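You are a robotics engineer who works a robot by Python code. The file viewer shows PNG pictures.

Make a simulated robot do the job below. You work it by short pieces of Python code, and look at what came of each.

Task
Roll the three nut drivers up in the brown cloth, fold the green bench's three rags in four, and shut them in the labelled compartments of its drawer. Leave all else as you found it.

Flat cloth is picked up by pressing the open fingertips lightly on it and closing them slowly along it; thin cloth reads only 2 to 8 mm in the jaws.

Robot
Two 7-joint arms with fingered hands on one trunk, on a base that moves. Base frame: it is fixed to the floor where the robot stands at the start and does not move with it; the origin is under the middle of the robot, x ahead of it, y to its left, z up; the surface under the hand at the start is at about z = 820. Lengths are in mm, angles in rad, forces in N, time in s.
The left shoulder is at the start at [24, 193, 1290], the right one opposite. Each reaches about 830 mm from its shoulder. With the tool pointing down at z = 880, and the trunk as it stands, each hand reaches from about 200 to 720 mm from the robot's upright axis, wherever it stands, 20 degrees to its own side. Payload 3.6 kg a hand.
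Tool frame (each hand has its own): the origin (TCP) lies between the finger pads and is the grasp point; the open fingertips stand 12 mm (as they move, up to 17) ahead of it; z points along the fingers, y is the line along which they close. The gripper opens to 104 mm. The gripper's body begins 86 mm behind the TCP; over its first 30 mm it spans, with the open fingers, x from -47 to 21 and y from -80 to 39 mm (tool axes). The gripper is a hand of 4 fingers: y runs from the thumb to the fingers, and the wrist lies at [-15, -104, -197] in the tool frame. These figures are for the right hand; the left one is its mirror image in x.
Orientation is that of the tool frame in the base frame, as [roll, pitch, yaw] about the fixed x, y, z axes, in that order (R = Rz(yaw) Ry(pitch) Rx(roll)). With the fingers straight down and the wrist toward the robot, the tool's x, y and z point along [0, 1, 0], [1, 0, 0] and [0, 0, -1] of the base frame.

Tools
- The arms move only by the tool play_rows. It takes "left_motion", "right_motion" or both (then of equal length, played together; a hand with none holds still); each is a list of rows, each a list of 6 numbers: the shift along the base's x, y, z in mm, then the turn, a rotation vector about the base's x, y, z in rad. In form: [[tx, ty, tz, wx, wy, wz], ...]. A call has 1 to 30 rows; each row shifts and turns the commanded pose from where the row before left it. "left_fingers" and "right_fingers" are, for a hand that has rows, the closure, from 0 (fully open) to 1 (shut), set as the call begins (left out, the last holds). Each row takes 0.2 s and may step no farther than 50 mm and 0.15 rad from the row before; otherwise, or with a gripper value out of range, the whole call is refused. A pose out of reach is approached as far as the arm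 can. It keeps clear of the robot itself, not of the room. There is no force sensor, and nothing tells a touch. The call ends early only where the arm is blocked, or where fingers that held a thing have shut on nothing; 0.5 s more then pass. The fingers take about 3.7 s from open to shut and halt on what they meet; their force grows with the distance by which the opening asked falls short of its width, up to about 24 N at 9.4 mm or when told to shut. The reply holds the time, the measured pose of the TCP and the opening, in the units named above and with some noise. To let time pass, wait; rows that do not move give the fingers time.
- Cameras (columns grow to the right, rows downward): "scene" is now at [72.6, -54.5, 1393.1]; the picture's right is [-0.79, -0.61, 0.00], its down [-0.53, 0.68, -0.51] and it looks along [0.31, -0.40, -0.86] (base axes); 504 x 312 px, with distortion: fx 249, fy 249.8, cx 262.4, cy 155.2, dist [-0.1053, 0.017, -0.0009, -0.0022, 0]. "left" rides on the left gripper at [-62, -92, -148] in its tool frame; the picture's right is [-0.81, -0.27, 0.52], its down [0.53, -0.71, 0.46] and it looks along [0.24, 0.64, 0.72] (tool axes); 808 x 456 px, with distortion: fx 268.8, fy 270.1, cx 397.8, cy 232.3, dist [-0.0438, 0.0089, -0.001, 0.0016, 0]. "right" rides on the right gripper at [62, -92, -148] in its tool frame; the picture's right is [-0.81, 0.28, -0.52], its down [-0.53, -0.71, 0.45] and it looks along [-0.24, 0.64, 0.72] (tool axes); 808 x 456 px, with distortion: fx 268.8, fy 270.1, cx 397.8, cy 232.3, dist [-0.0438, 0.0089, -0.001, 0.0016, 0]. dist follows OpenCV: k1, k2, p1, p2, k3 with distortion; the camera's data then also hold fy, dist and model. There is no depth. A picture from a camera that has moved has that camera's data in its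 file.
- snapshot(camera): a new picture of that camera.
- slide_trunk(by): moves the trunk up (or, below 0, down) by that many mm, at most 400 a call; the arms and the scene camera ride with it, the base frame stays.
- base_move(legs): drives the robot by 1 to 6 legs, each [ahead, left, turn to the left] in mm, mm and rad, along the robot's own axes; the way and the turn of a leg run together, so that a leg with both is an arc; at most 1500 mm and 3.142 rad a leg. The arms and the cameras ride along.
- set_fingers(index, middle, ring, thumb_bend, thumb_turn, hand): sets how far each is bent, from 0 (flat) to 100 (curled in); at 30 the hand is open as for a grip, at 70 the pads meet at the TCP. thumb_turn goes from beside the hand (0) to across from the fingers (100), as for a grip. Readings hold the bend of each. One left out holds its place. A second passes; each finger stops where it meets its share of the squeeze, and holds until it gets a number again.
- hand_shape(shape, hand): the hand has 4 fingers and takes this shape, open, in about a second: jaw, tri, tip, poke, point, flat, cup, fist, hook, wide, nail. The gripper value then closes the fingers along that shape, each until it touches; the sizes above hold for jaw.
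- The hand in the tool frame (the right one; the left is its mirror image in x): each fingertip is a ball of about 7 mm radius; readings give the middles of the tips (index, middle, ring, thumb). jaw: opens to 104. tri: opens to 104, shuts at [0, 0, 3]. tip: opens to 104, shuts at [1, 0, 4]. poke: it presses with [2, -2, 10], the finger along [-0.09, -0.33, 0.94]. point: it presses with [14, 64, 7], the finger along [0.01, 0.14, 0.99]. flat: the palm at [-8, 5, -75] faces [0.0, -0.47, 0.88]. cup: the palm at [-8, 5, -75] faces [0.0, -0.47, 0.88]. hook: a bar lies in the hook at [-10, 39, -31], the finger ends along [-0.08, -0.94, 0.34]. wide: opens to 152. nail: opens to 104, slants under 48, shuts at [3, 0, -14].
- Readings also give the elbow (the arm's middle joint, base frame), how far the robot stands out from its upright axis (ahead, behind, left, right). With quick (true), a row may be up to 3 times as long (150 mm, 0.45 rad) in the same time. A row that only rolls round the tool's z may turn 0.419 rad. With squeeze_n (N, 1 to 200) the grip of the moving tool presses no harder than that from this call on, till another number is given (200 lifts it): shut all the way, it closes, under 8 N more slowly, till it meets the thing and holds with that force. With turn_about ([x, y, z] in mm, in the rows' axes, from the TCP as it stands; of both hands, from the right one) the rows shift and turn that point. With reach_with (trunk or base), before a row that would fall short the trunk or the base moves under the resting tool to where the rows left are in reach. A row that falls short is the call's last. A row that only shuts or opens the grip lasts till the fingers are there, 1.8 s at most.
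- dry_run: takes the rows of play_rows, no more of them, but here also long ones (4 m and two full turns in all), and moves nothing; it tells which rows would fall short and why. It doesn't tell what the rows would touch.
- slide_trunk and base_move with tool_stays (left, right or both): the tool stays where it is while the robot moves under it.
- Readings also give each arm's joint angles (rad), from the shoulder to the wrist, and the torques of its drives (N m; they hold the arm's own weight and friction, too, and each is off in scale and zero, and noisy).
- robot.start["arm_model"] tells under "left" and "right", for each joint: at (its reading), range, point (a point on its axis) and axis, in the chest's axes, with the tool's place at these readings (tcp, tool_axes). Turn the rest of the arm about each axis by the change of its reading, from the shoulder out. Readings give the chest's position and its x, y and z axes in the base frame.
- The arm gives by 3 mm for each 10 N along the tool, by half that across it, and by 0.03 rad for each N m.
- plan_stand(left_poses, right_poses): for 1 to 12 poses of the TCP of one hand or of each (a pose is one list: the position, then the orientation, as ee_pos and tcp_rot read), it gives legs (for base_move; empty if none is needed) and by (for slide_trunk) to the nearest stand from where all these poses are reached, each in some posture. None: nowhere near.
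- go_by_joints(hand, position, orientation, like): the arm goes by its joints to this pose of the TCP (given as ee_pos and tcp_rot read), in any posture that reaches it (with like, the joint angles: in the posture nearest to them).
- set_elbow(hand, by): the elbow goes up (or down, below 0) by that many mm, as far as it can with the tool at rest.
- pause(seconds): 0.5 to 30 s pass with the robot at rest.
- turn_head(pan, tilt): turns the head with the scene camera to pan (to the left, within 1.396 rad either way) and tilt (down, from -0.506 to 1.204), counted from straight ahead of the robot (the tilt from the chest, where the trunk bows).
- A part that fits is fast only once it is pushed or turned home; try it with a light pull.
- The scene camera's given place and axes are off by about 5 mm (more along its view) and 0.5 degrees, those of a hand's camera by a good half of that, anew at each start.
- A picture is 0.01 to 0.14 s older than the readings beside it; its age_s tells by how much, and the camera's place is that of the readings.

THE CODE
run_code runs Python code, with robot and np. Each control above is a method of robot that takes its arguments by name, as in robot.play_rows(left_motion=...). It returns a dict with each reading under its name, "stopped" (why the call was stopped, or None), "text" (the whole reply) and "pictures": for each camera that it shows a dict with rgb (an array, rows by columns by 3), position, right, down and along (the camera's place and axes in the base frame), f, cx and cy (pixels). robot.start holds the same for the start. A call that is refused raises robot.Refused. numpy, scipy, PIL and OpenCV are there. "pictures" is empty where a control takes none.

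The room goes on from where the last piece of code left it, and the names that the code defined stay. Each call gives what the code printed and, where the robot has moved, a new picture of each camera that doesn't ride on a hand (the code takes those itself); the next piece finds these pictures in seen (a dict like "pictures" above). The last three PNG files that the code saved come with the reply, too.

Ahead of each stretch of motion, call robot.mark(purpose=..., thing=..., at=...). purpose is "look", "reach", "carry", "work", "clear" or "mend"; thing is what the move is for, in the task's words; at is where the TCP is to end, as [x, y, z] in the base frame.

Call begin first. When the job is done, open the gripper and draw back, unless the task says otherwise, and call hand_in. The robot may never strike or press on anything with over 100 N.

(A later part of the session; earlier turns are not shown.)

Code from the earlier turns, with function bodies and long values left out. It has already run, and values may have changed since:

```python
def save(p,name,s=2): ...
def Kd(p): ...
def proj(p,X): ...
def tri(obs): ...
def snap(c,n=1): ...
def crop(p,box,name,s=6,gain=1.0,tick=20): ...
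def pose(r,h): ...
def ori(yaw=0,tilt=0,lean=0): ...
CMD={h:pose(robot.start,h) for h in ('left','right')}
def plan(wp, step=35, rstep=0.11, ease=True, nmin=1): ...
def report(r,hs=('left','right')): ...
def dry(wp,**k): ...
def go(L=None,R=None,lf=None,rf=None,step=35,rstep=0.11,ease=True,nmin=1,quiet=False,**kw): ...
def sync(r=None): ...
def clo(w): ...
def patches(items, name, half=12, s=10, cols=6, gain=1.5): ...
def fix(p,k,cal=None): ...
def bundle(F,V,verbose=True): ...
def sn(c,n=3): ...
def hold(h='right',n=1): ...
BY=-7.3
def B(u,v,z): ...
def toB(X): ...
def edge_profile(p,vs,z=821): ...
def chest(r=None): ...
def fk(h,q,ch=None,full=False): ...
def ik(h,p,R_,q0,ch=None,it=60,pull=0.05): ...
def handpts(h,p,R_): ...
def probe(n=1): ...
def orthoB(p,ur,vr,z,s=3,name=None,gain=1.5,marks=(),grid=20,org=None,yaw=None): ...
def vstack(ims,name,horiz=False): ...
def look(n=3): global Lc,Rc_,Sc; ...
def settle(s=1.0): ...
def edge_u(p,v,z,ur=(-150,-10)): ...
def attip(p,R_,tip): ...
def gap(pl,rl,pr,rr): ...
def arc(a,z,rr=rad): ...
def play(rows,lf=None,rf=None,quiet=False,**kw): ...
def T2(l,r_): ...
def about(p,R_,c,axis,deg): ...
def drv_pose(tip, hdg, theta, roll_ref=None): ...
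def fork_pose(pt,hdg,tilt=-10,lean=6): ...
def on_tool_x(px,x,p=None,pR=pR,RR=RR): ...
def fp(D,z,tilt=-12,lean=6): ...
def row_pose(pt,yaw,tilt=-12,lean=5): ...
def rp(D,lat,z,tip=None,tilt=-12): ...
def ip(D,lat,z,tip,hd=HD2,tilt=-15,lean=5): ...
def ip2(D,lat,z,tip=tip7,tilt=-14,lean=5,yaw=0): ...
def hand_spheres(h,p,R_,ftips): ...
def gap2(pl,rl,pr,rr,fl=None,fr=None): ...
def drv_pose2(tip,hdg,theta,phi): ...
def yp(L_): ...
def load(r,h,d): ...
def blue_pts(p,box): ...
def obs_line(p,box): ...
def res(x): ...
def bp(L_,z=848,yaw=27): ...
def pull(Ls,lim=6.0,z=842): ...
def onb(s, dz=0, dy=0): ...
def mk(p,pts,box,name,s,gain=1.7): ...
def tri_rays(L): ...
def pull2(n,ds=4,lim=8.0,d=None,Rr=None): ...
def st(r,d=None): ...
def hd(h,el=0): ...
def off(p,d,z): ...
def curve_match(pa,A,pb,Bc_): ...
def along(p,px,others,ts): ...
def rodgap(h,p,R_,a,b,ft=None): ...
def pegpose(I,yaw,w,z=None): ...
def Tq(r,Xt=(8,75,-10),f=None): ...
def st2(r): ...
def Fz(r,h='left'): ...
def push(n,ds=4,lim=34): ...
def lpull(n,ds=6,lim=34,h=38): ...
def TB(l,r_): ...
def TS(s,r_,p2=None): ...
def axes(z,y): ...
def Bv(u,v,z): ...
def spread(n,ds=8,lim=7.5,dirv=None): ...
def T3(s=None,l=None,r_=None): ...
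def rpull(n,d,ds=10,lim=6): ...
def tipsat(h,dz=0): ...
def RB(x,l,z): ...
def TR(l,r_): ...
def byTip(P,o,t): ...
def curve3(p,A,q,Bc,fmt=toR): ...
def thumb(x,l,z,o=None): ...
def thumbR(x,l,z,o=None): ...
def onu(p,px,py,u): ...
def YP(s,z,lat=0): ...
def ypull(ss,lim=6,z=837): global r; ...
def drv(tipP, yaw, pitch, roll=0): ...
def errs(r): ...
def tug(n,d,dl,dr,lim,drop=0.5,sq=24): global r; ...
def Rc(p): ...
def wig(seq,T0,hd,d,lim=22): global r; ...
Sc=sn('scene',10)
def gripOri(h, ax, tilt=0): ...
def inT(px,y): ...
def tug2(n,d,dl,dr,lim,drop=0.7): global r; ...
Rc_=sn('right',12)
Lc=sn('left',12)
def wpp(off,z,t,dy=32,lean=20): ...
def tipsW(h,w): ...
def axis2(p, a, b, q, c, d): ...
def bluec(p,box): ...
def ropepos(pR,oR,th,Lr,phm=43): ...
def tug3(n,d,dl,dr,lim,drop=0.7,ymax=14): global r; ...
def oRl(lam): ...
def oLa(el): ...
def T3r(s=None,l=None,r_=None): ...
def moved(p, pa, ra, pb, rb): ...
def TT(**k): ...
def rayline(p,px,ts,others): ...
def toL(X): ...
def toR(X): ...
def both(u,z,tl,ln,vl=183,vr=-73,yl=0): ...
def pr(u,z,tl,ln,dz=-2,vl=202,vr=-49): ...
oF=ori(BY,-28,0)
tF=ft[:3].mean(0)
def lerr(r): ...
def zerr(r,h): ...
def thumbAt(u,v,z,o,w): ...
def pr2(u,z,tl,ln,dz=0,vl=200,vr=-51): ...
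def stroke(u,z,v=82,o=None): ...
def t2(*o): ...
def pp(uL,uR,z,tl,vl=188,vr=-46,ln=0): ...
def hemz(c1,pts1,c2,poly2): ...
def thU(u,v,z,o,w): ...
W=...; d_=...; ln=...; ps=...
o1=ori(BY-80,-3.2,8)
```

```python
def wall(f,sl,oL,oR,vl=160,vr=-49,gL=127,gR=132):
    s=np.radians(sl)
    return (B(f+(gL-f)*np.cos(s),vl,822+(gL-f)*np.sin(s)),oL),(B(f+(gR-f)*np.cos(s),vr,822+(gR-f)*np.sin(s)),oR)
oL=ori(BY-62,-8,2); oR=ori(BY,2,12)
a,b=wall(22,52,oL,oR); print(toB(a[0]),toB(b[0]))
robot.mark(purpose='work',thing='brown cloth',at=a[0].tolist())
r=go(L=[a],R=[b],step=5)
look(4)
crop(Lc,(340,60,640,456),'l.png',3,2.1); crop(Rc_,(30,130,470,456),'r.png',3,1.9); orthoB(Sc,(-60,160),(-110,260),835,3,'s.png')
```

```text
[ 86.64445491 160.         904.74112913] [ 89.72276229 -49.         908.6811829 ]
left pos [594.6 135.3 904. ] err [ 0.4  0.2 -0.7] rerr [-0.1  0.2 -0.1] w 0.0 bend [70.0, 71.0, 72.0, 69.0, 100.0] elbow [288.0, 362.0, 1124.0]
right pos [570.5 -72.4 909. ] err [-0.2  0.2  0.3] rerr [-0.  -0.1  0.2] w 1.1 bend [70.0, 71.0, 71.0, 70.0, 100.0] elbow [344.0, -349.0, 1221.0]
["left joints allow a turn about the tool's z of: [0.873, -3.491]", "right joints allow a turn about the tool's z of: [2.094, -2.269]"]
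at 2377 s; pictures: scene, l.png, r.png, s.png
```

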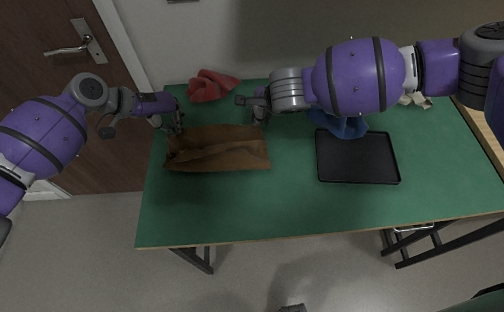

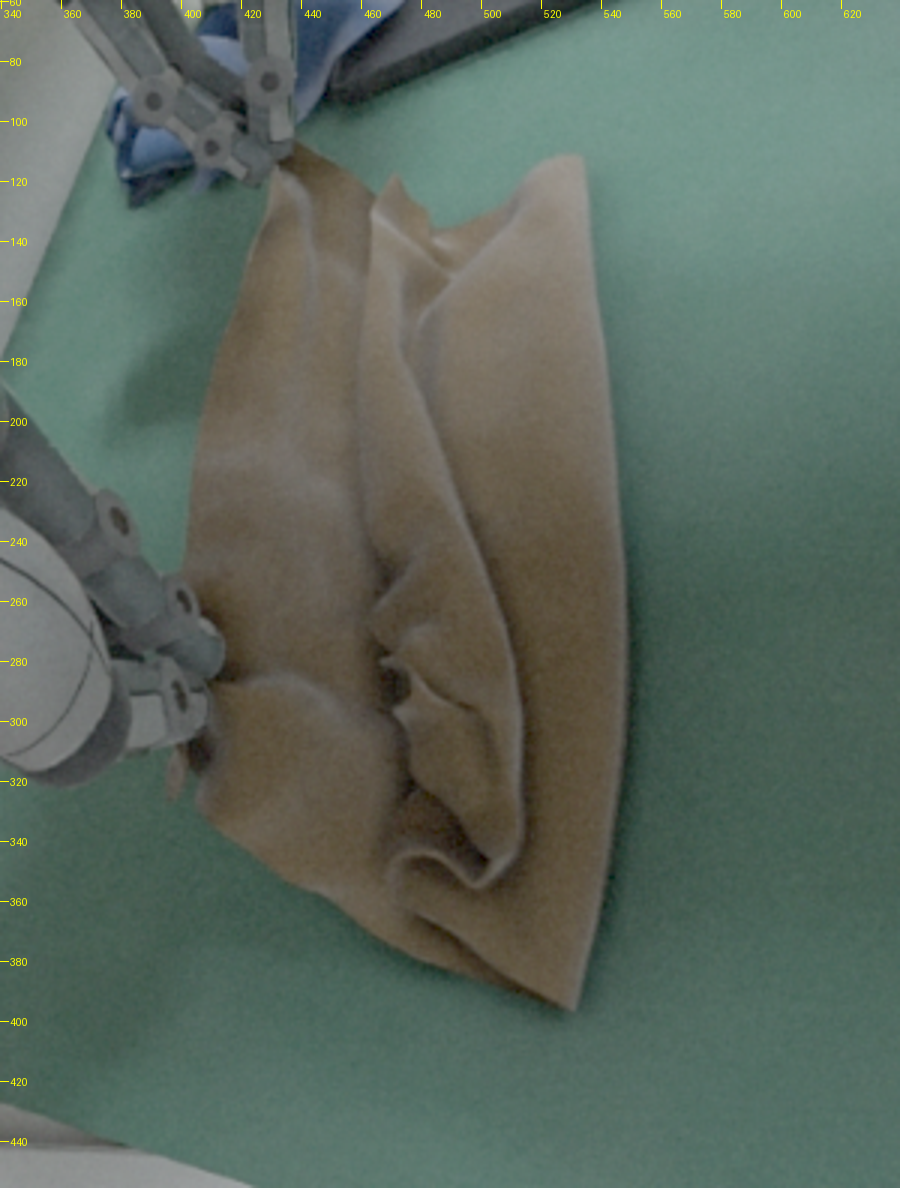

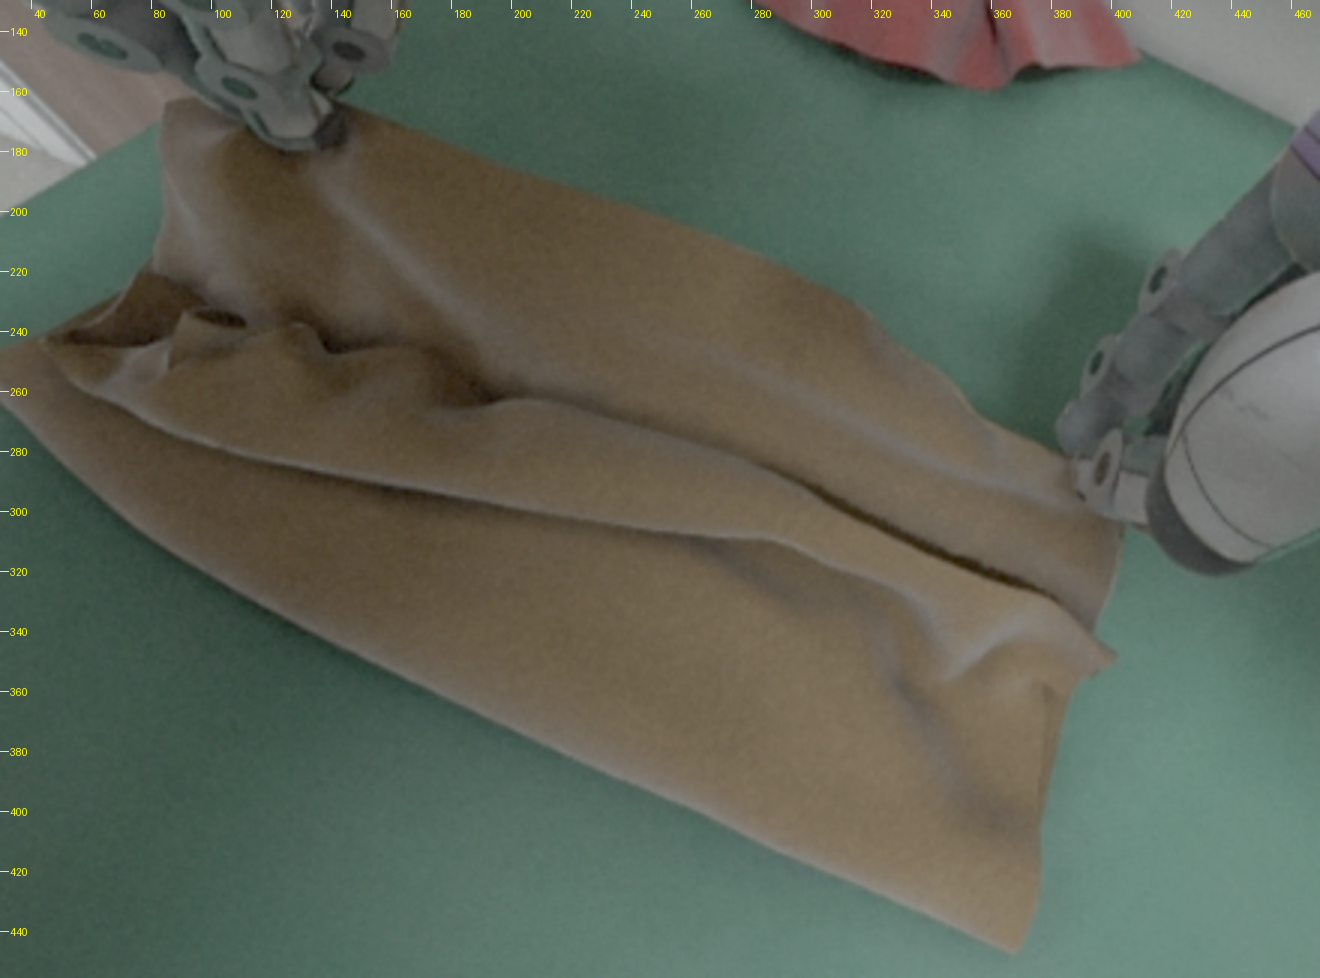

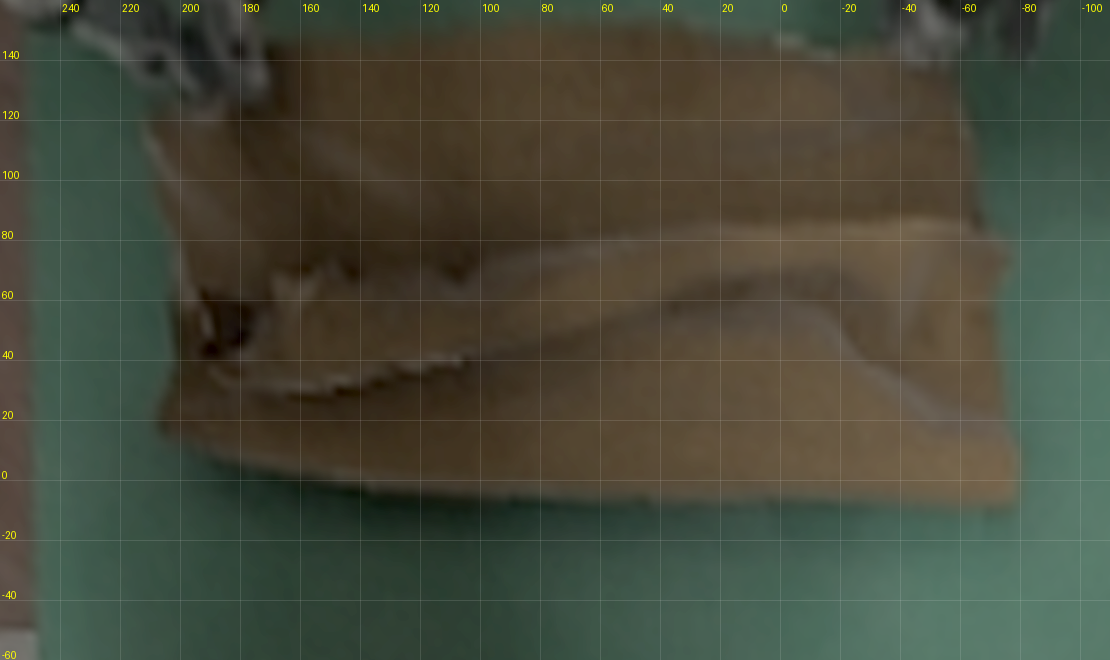

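```python
robot.mark(purpose='mend',thing='brown cloth',at=B(128,158,836).tolist())
Lp=[(B(108,158,878),ori(BY-66,-6,4)),(B(122,157,852),ori(BY-70,-5,6)),(B(127,157,835),ori(BY-72,-5,7))]
Rp=[(B(112,-48,880),ori(BY,2,10)),(B(126,-48,853),ori(BY,0,7)),(B(131,-48,835),ori(BY,0,4))]
d_=dry({'left':Lp,'right':Rp},step=10)
if 'every row' in d_['text']:
    r=go(L=Lp,R=Rp,step=10,quiet=True)
    r=go(L=[(B(127,168,836),ori(BY-72,-5,7))],R=[(B(134,-49,838),ori(BY,0,4))],step=2,nmin=7,lf=clo(40),rf=clo(26),quiet=True)
    oR=ori(BY+24,0,68)
    Lp=[(B(120,170,880),ori(BY-60,-8,5)),(B(20,120,935),ori(BY-20,-20,0)),(B(-15,82,945),oF)]
    Rp=[(B(134,-56,880),ori(BY,0,8)),(B(128,-115,925),ori(BY+14,0,45)),(B(118,-146,912),oR)]
    d_=dry({'left':Lp,'right':Rp},step=25)
    if 'every row' in d_['text']:
        robot.mark(purpose='reach',thing='brown cloth',at=Lp[-1][0].tolist())
        r=go(L=Lp,R=Rp,step=[14,28,28])
        r=robot.hand_shape(shape='flat',hand='left')
        r=robot.set_fingers(hand='left',index=5,middle=2,ring=4,thumb_bend=12,thumb_turn=0); LAST=r
    look(4)
    crop(Lc,(340,130,760,456),'l.png',3,2.0); crop(Rc_,(220,240,460,456),'r.png',5,2.0); orthoB(Sc,(-60,160),(-110,260),835,3,'s.png')
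```

```text
dry 10 every row is in reach
left fingertips at the last pose, as now bent (base frame): [[629.0, 124.0, 830.0], [646.0, 129.0, 831.0], [662.0, 133.0, 838.0], [634.0, 136.0, 832.0]]
right fingertips at the last pose, as now bent (base frame): [[618.0, -71.0, 831.0], [615.0, -88.0, 831.0], [610.0, -105.0, 833.0], [610.0, -77.0, 835.0]]
dry 15 every row is in reach
left fingertips at the last pose, as now bent (base frame): [[509.0, 62.0, 954.0], [511.0, 79.0, 954.0], [511.0, 96.0, 957.0], [461.0, 74.0, 929.0]]
right fingertips at the last pose, as now bent (base frame): [[604.0, -161.0, 916.0], [606.0, -167.0, 900.0], [609.0, -177.0, 886.0], [565.0, -176.0, 911.0]]
left pos [483.9  71.8 944.2] err [ 0.5  1.2 -0.8] rerr [-0.1 -0.3 -0. ] w 40.3 bend [55.0, 55.0, 55.0, 55.0, 100.0] elbow [107.0, 313.0, 999.0]
right pos [ 586.5 -171.6  912.6] err [0.1 0.8 0.6] rerr [0.  0.  0.2] w 26.6 bend [60.0, 60.0, 60.0, 60.0, 100.0] elbow [330.0, -338.0, 1165.0]
["left joints allow a turn about the tool's z of: [5.411, -0.524]", "right joints allow a turn about the tool's z of: [0.698, 0.0]"]
at 2388 s; pictures: scene, l.png, r.png, s.png
```

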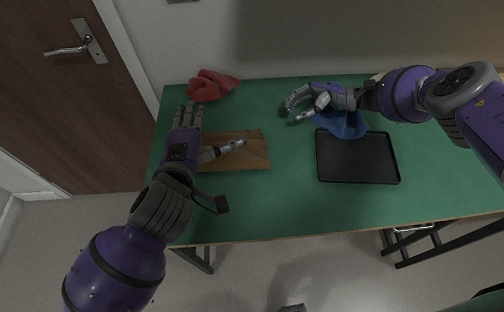

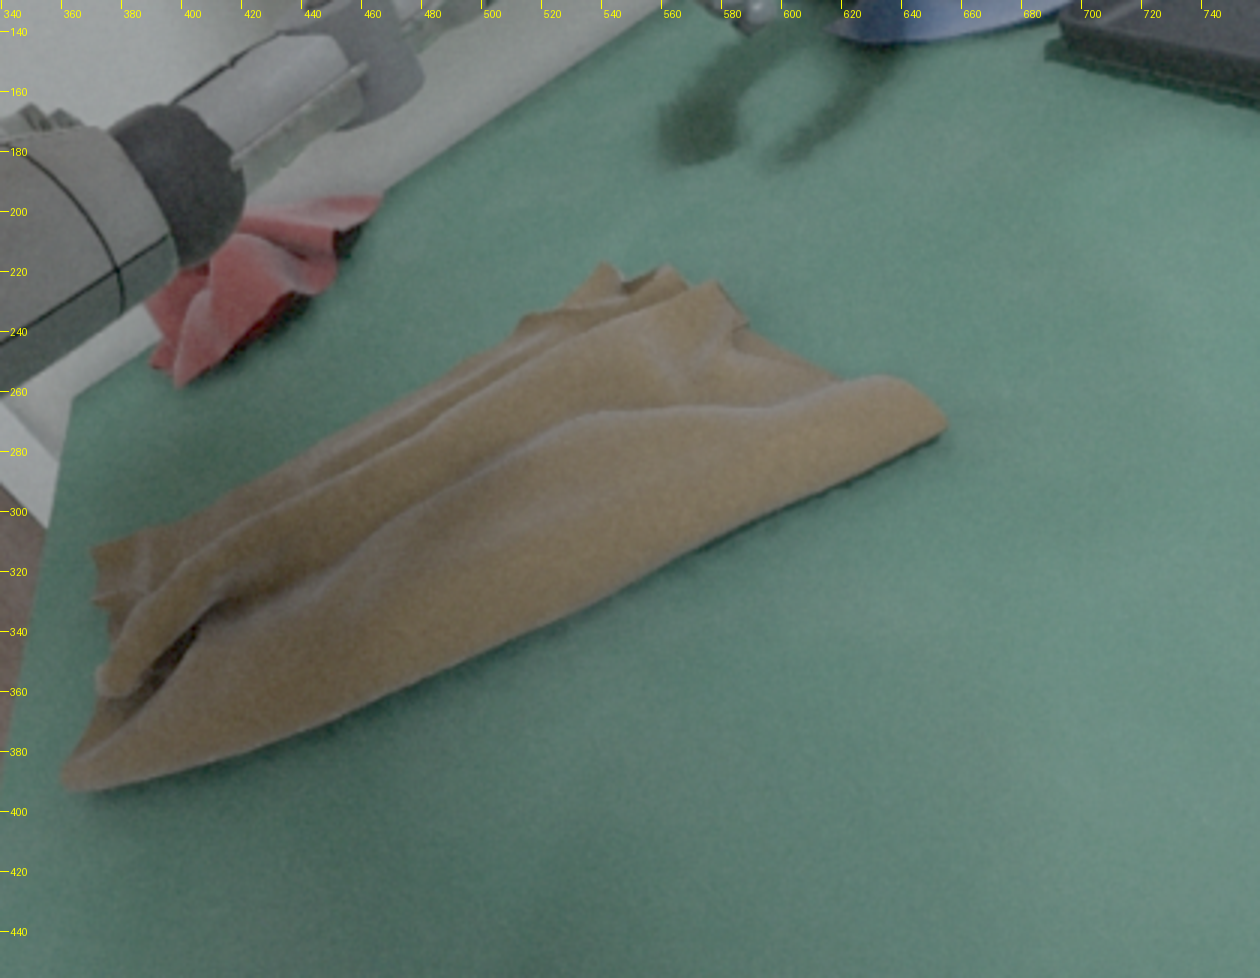

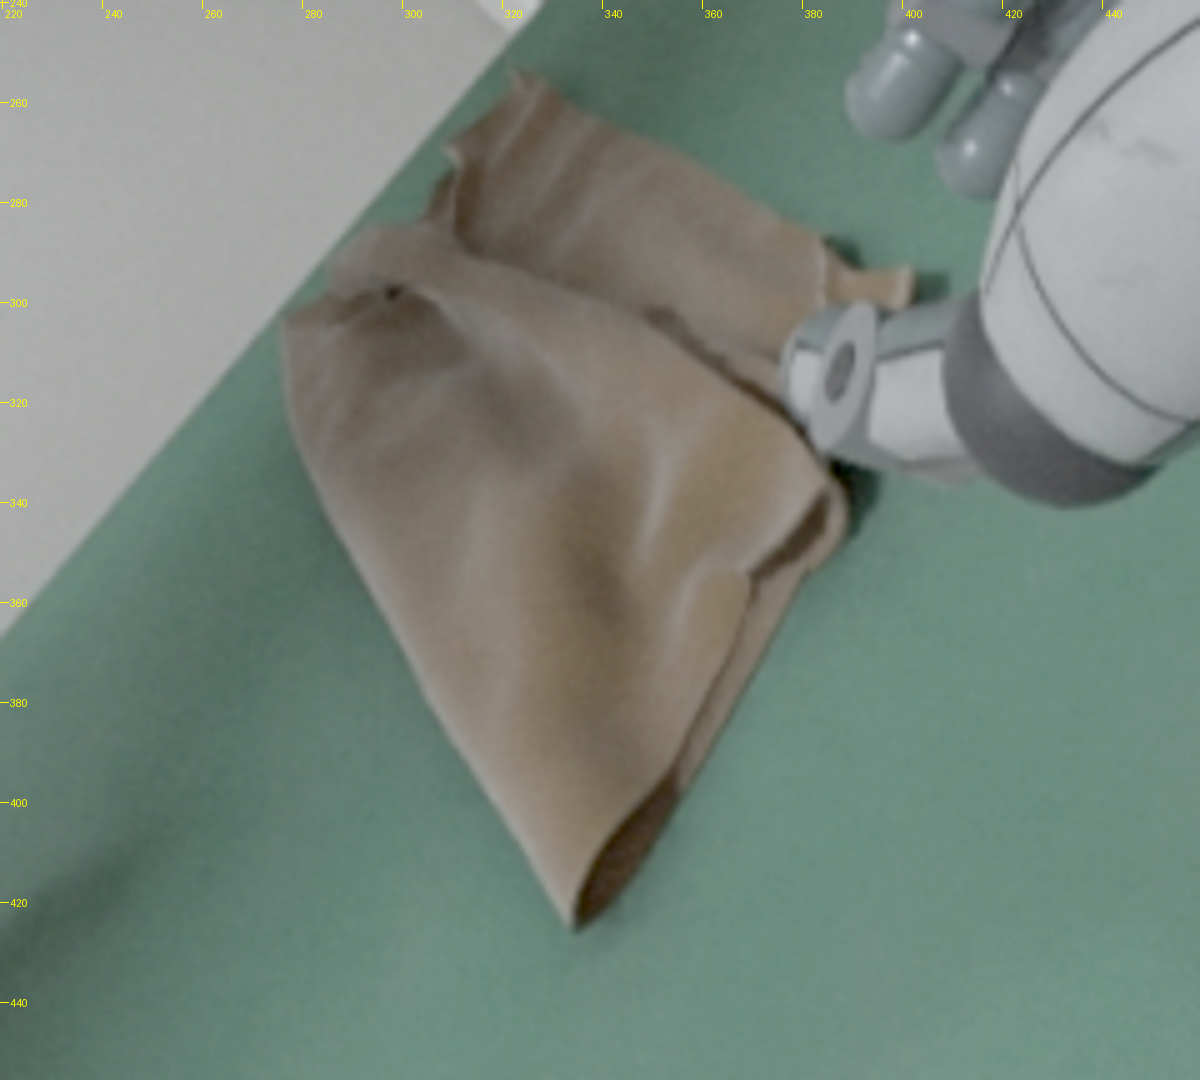

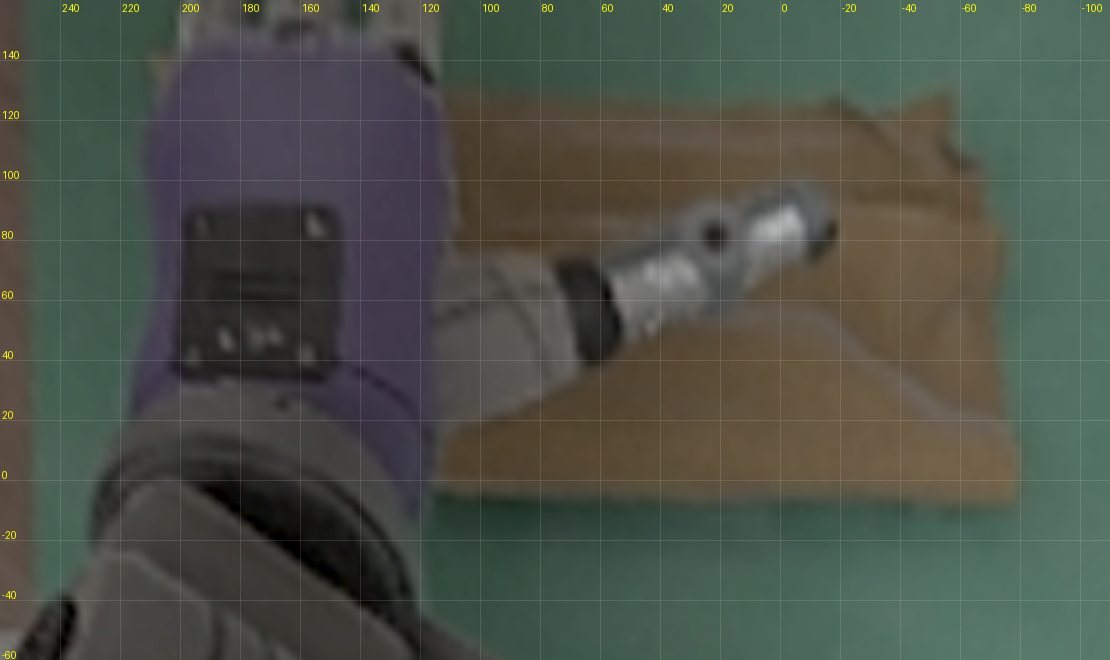

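```python
print(LAST['text'][-900:])
robot.mark(purpose='work',thing='brown cloth',at=byTip(B(10,72,845),oF,tF).tolist())
r=go(L=[(byTip(B(68,72,860),oF,tF),oF)],step=22,quiet=True); print(lerr(r), r['left_finger_bend'] if 'left_finger_bend' in r else [k for k in r if 'bend' in k])
r=stroke(68,847,72); e=lerr(r)[1][2]; z=847
while e<1.7 and z>840:
    z-=2; r=stroke(68,z,72); e=lerr(r)[1][2]
look(3)
crop(Rc_,(220,240,460,456),'r.png',5,2.0); orthoB(Sc,(-80,160),(-110,260),835,3,'s.png')
```

```text
8.1, 7.2, -63.8]]
left_joint angles: [0.248, 0.454, -0.663, 2.211, -0.379, -1.037, 0.803]
left_joint torques: [5.4, -0.01, 3.16, 6.34, -0.24, 0.81, -0.09]
left_elbow: [108.0, 313.0, 999.0]
right_ee_pos: [586.7, -171.9, 912.2]
right_tcp_rot: [-3.141, -1.185, 1.864]
right_gripper_width: 26.6
right_shape: jaw
right_bend: [60.0, 60.0, 60.0, 60.0, 100.0]
right_fingertips: [[6.0, 20.4, 5.0], [-11.4, 20.1, 3.9], [-28.1, 20.3, -0.2], [-0.4, -20.5, 2.7]]
right_joint angles: [1.426, 0.55, -2.353, 0.62, 0.703, 1.159, 2.152]
right_joint torques: [13.86, 3.46, 2.39, -2.64, 0.7, 0.87, -0.18]
right_elbow: [330.0, -338.0, 1165.0]
trunk travel left (down, up): [-509.0, 27.0]
robot x, y, heading: [55.7, -4.3, -0.001]
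stands out: [600.0, 260.0, 390.0, 440.0]
chest position: [61.1, -0.0, 1291.7]
chest axes: [[0.9727, -0.0001, -0.2322], [0.0001, 1.0, 0.0], [0.2322, 0.0, 0.9727]]
head pan, tilt: [-0.201, 1.0]
(array([ 68.5,  72.4, 862.5]), array([0.5, 0.4, 2.5]), [2.0, 0.0, 4.0]) ['left_bend', 'right_bend']
68 847 (array([ 68.8,  72.5, 850.3]), array([0.8, 0.5, 3.3]), [2.0, 0.0, 4.0]) None
at 2391 s; pictures: scene, r.png, s.png
```

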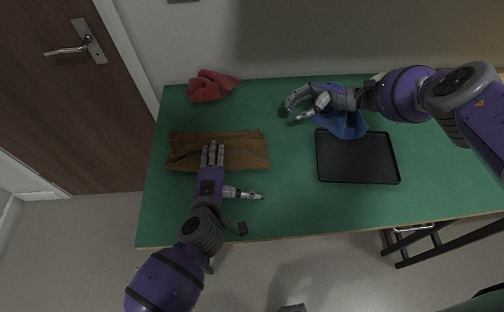

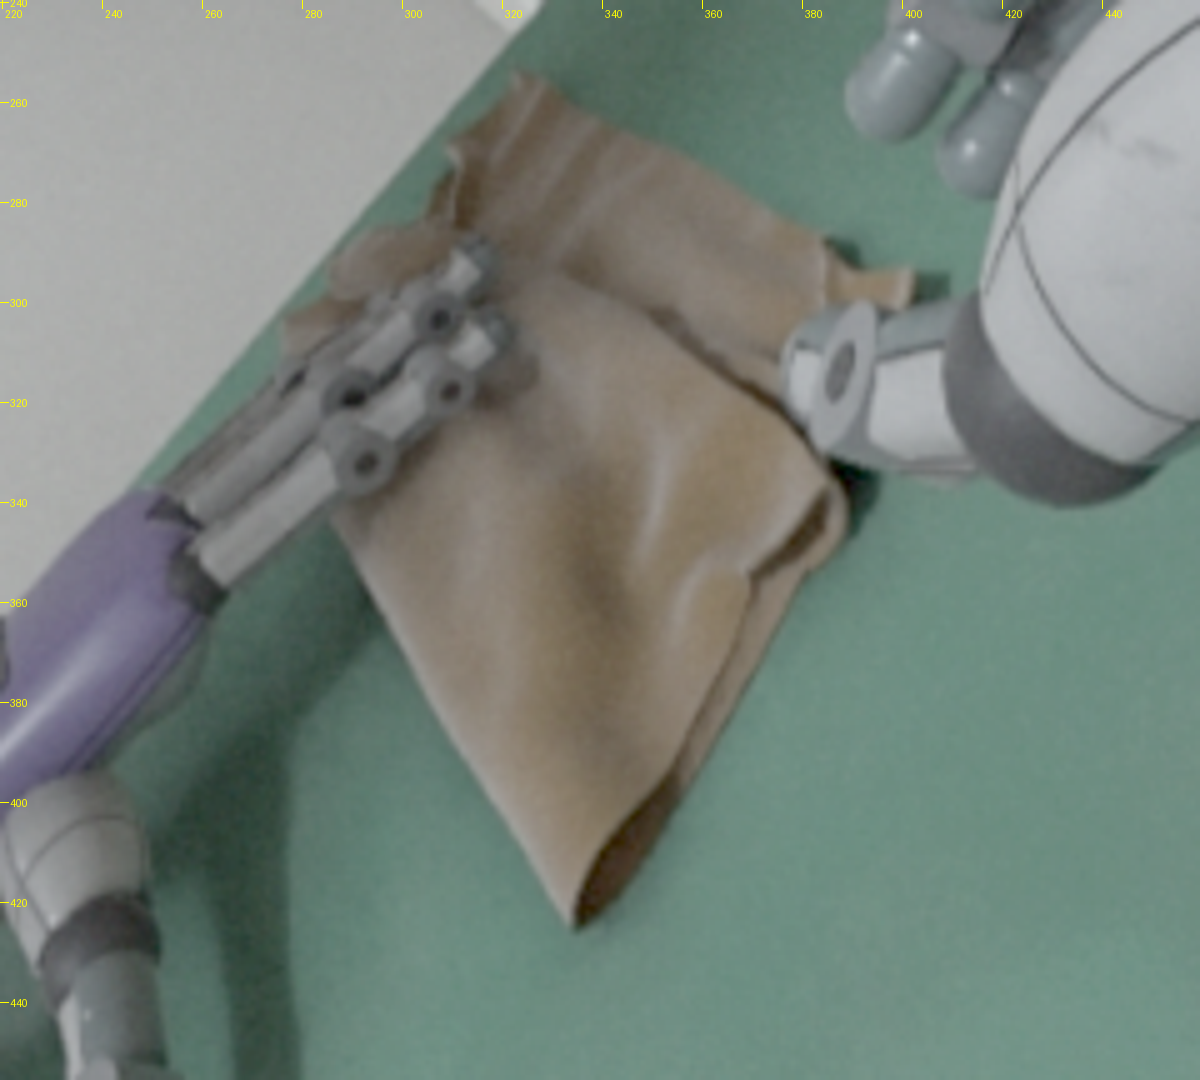

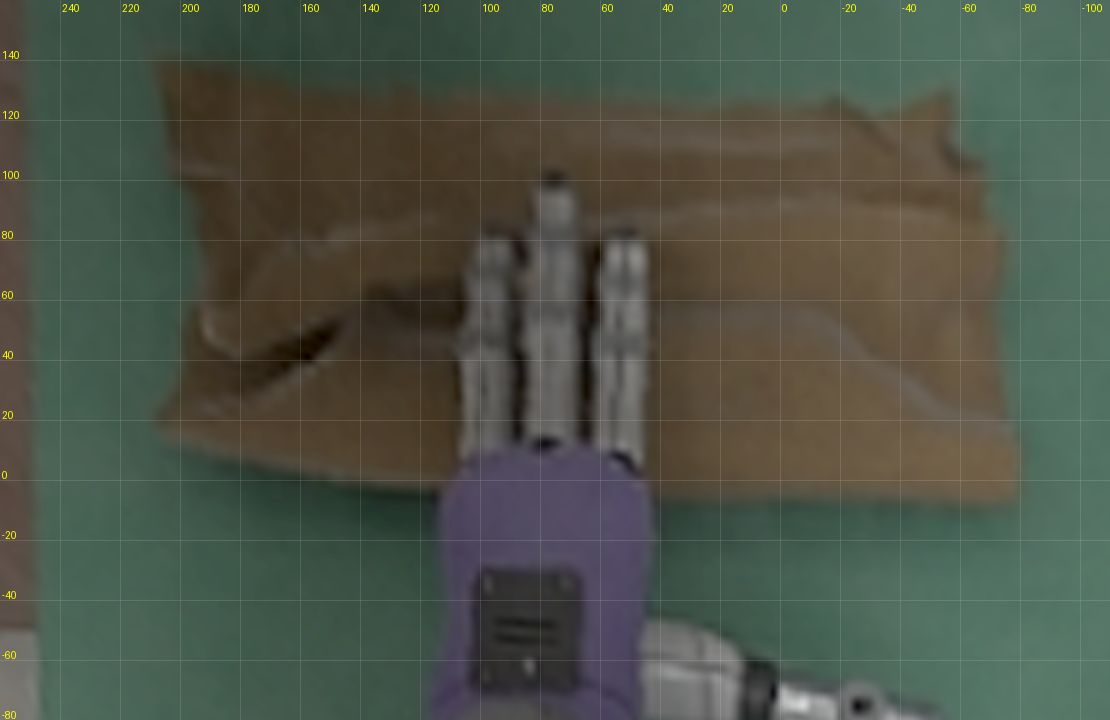

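```python
def ez_(r): return float(r['left_ee_pos'][2]-CMD['left'][0][2])
def stroke(u,z,v=72,step=5):
    r=go(L=[(byTip(B(u,v,z),oF,tF),oF)],step=step,quiet=True); print(u,round(z,1),'err',np.round(np.array(r['left_ee_pos'])-CMD['left'][0],1),r['left_bend'][:3],r['stopped']); return r
z=847; e=0
while e<1.7 and z>837:
    z-=2.5; r=stroke(68,z); e=ez_(r)
for u in (48,28,8):
    e=ez_(LAST); z=z+(e-2.4)*0.8
    r=stroke(u,z)
look(3)
crop(Rc_,(220,240,460,456),'r.png',5,2.0); orthoB(Sc,(-80,160),(-110,260),835,3,'s.png')
```

```text
68 844.5 err [ 0.5  0.8 -0.1] [2.0, 0.0, 4.0] None
68 842.0 err [ 0.7  0.8 -0.1] [1.0, 0.0, 4.0] None
68 839.5 err [0.8 0.6 1. ] [0.0, 0.0, 4.0] None
68 837.0 err [1.3 0.4 2. ] [0.0, 0.0, 4.0] None
48 836.7 err [1.2 0.7 2.2] [0.0, 0.0, 4.0] None
28 836.5 err [1.4 0.5 2.9] [0.0, 0.0, 3.0] None
8 836.9 err [1.  0.5 3.2] [0.0, 1.0, 1.0] None
at 2399 s; pictures: scene, r.png, s.png
```

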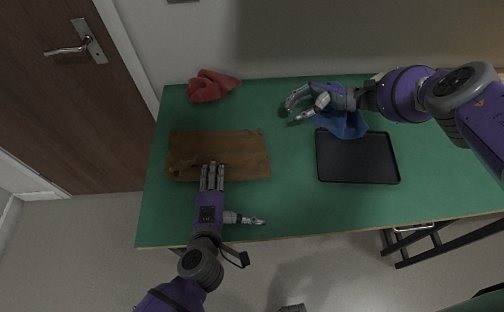

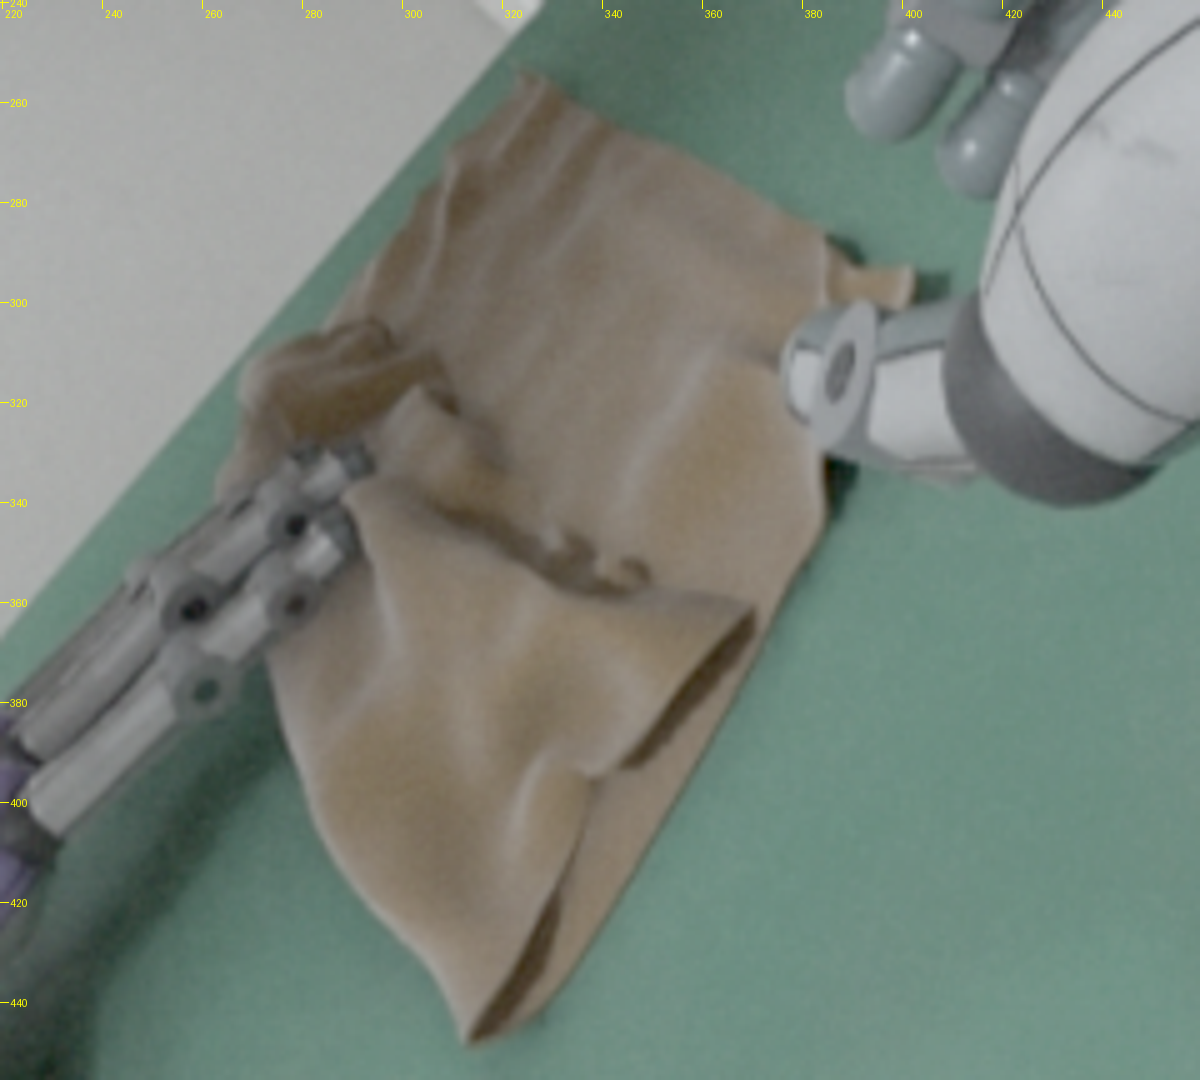

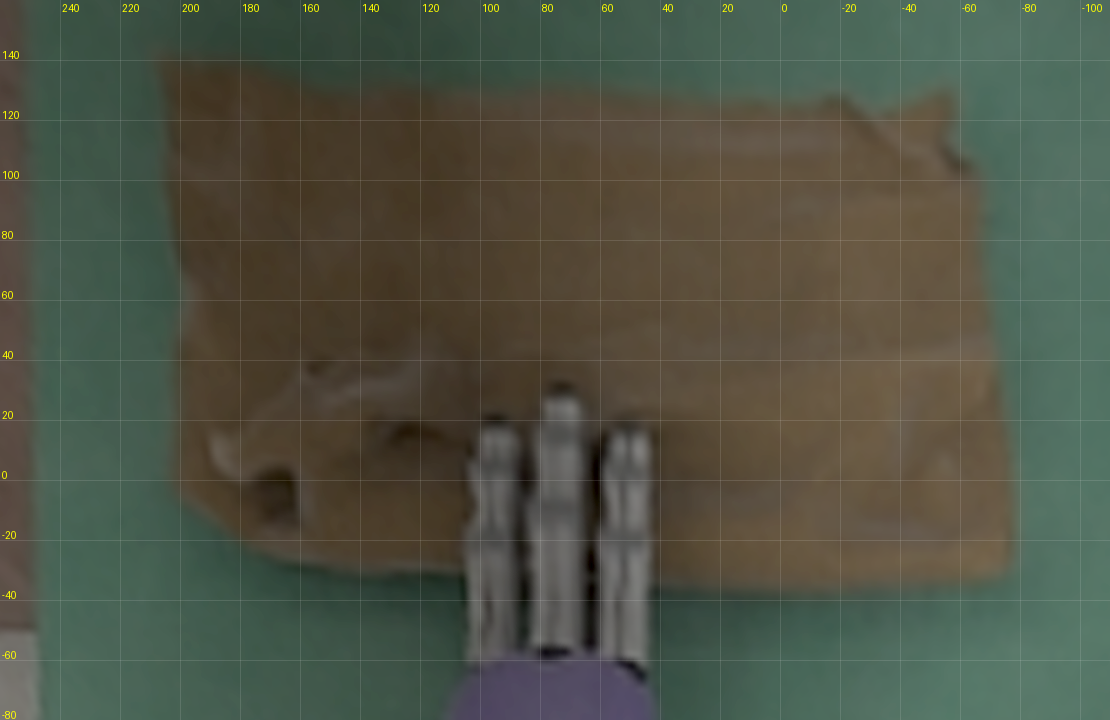

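```python
robot.mark(purpose='work',thing='brown cloth',at=byTip(B(12,72,838),oF,tF).tolist())
r=go(L=[(byTip(B(10,72,858),oF,tF),oF),(byTip(B(34,72,858),oF,tF),oF),(byTip(B(35,72,837.5),oF,tF),oF)],step=9,quiet=True); print(ez_(r))
r=stroke(14,837)
r=go(L=[(byTip(B(12,72,862),oF,tF),oF),(byTip(B(0,100,905),oF,tF),oF)],step=[8,16],quiet=True)
look(3)
crop(Rc_,(220,240,460,456),'r.png',5,2.0); orthoB(Sc,(-80,160),(-110,260),835,3,'s.png'); crop(Lc,(340,130,760,400),'l.png',3,2.0)
```

```text
0.09069326005624134
14 837 err [-0.2  0.4  0.8] [5.0, 2.0, 2.0] None
at 2405 s; pictures: scene, r.png, s.png, l.png
```

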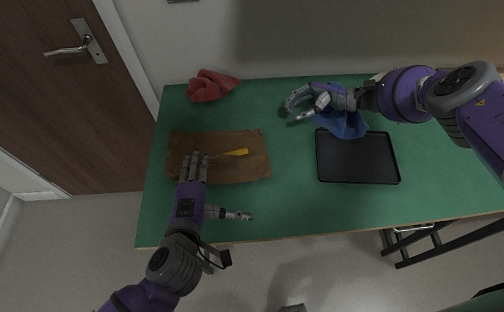

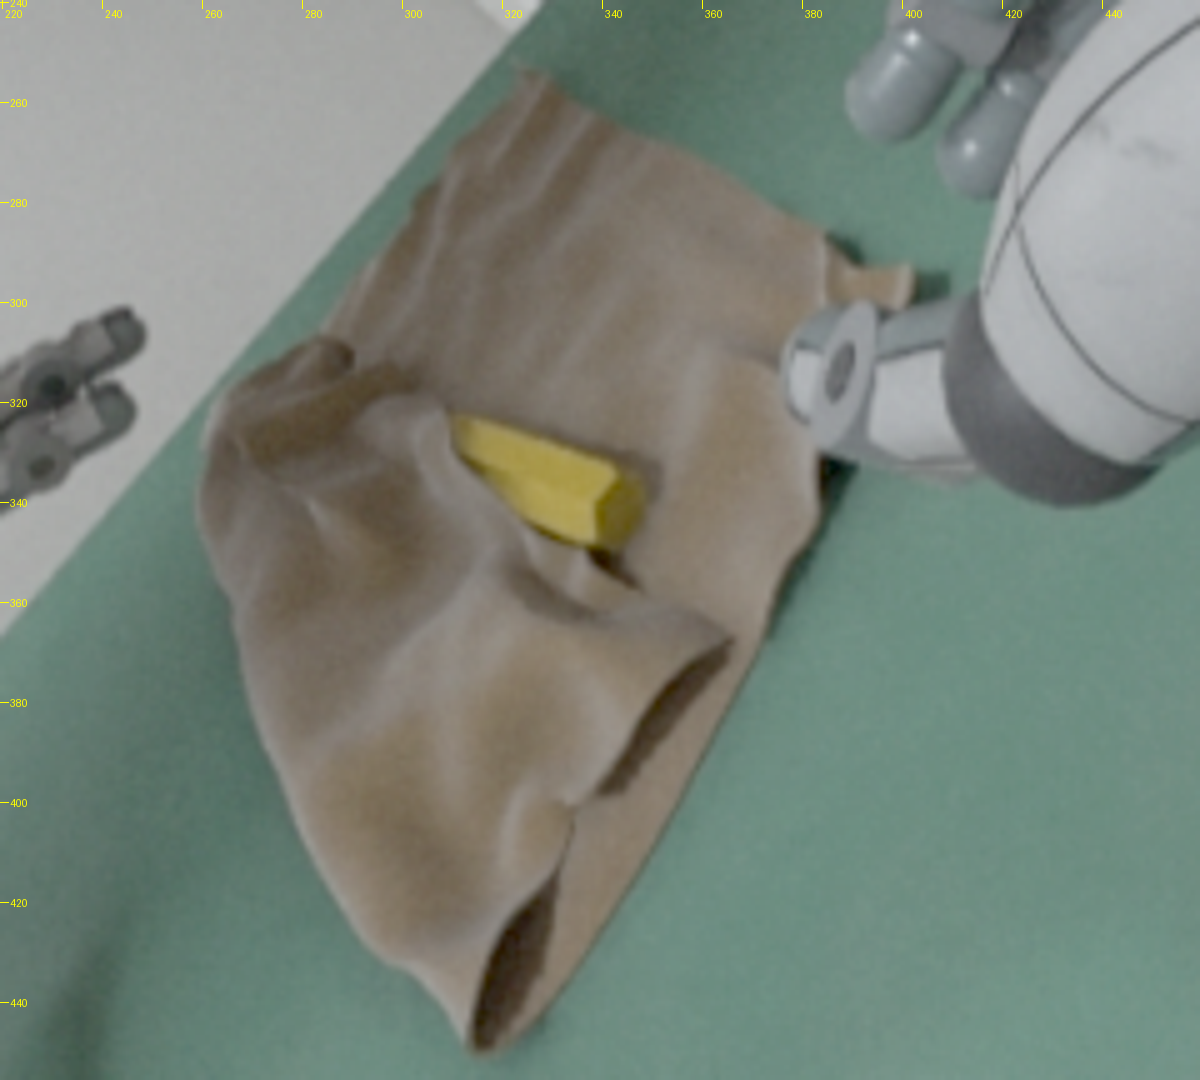

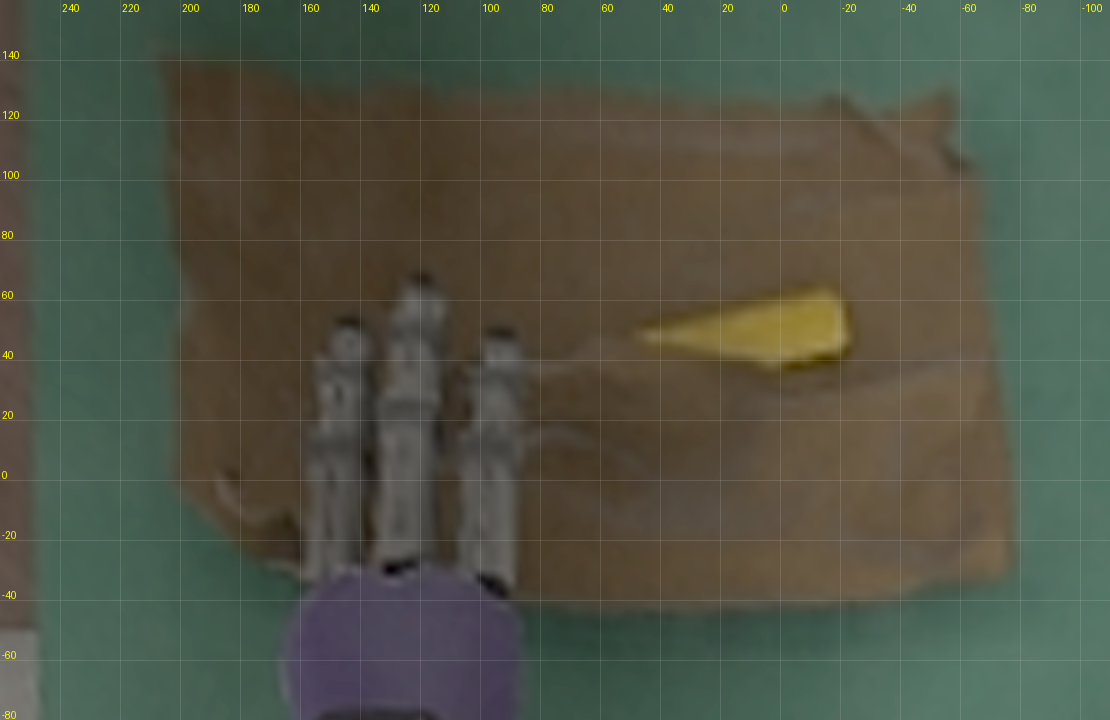

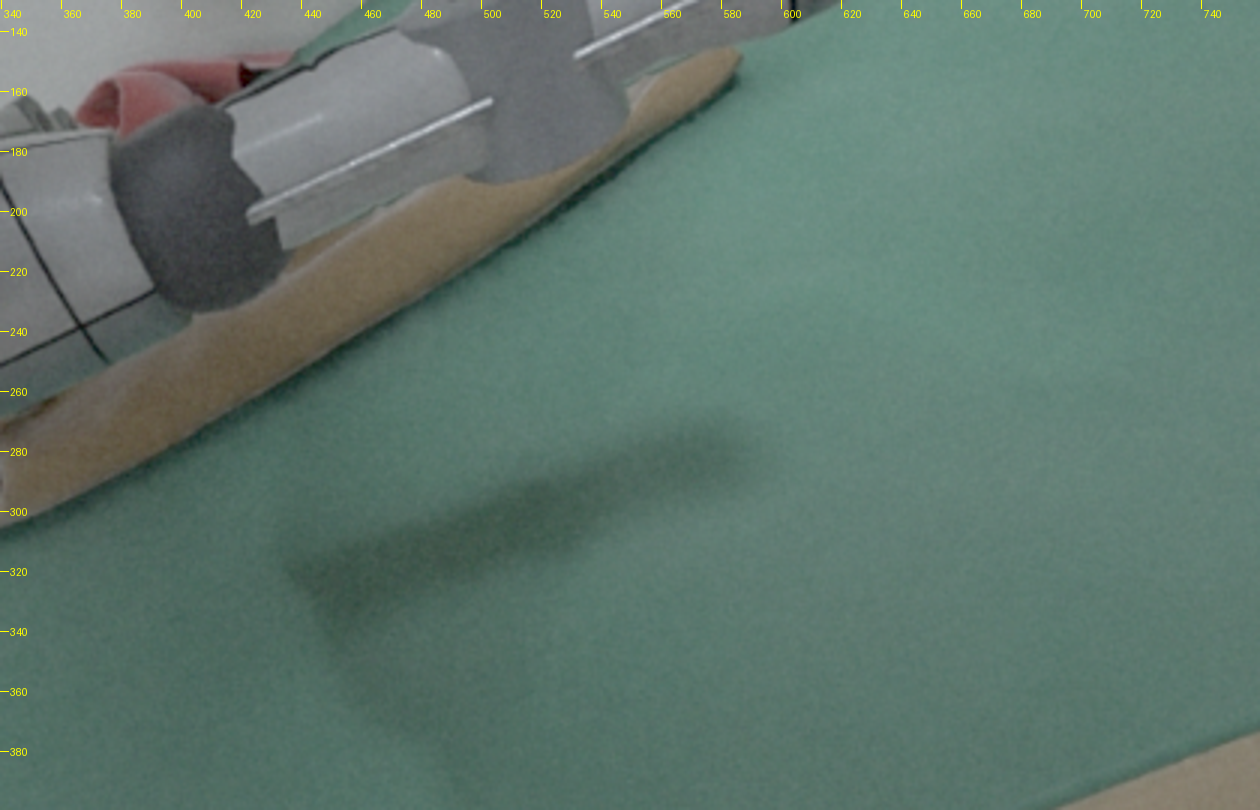

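```python
oP=ori(BY+4,12,0); tP=np.array([-2.5,33,4.5])
def fing(u,v,z,o=None): 
    o=oP if o is None else o
    return (byTip(B(u,v,z),o,tP),o)
Rp=[(B(100,-90,925),ori(BY+14,4,38)),fing(84,14,880),fing(80,14,832)]
Lp=[(byTip(B(0,140,920),oF,tF),oF),(byTip(B(10,215,925),oF,tF),oF),(byTip(B(10,225,925),oF,tF),oF)]
d_=dry({'left':Lp,'right':Rp},step=[25,25,10]); print(gap2(*Lp[-1],*Rp[-1]))
if 'every row' in d_['text']:
    robot.mark(purpose='mend',thing='yellow nut driver',at=Rp[-1][0].tolist())
    r=go(L=Lp,R=Rp,step=[25,25,10],rf=clo(50))
    print([np.round(toB(t)) for t in tipsat('right')])
    look(3)
    crop(Rc_,(120,150,480,400),'r.png',4,2.0); save(Lc,'l.png',1)
```

```text
dry 19 every row is in reach
left fingertips at the last pose, as now bent (base frame): [[519.0, 189.0, 923.0], [535.0, 209.0, 928.0], [527.0, 231.0, 926.0], [358.0, 112.0, 922.0]]
right fingertips at the last pose, as now bent (base frame): [[557.0, 1.0, 835.0], [556.0, -16.0, 835.0], [557.0, -33.0, 839.0], [517.0, -3.0, 845.0]]
(np.float64(118.9), 2, 28)
left pos [450.6 208.4 863.9] err [ 0.5  0.2 -0.4] rerr [-0.  -0.2 -0.2] w 163.5 bend [5.0, 2.0, 3.0, 10.0, 1.0] elbow [34.0, 402.0, 1058.0]
right pos [538.3  -4.4 843.3] err [0.4 0.2 0. ] rerr [0.2 0.3 0.2] w 48.4 bend [51.0, 51.0, 51.0, 53.0, 100.0] elbow [386.0, -230.0, 1231.0]
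["left joints allow a turn about the tool's z of: [1.047, -1.222]", "right joints allow a turn about the tool's z of: [1.222, -0.698]"]
[array([ 79.,  22., 832.]), array([ 79.,   5., 832.]), array([ 82., -12., 836.]), array([ 16.,  12., 847.])]
at 2409 s; pictures: scene, r.png, l.png
```

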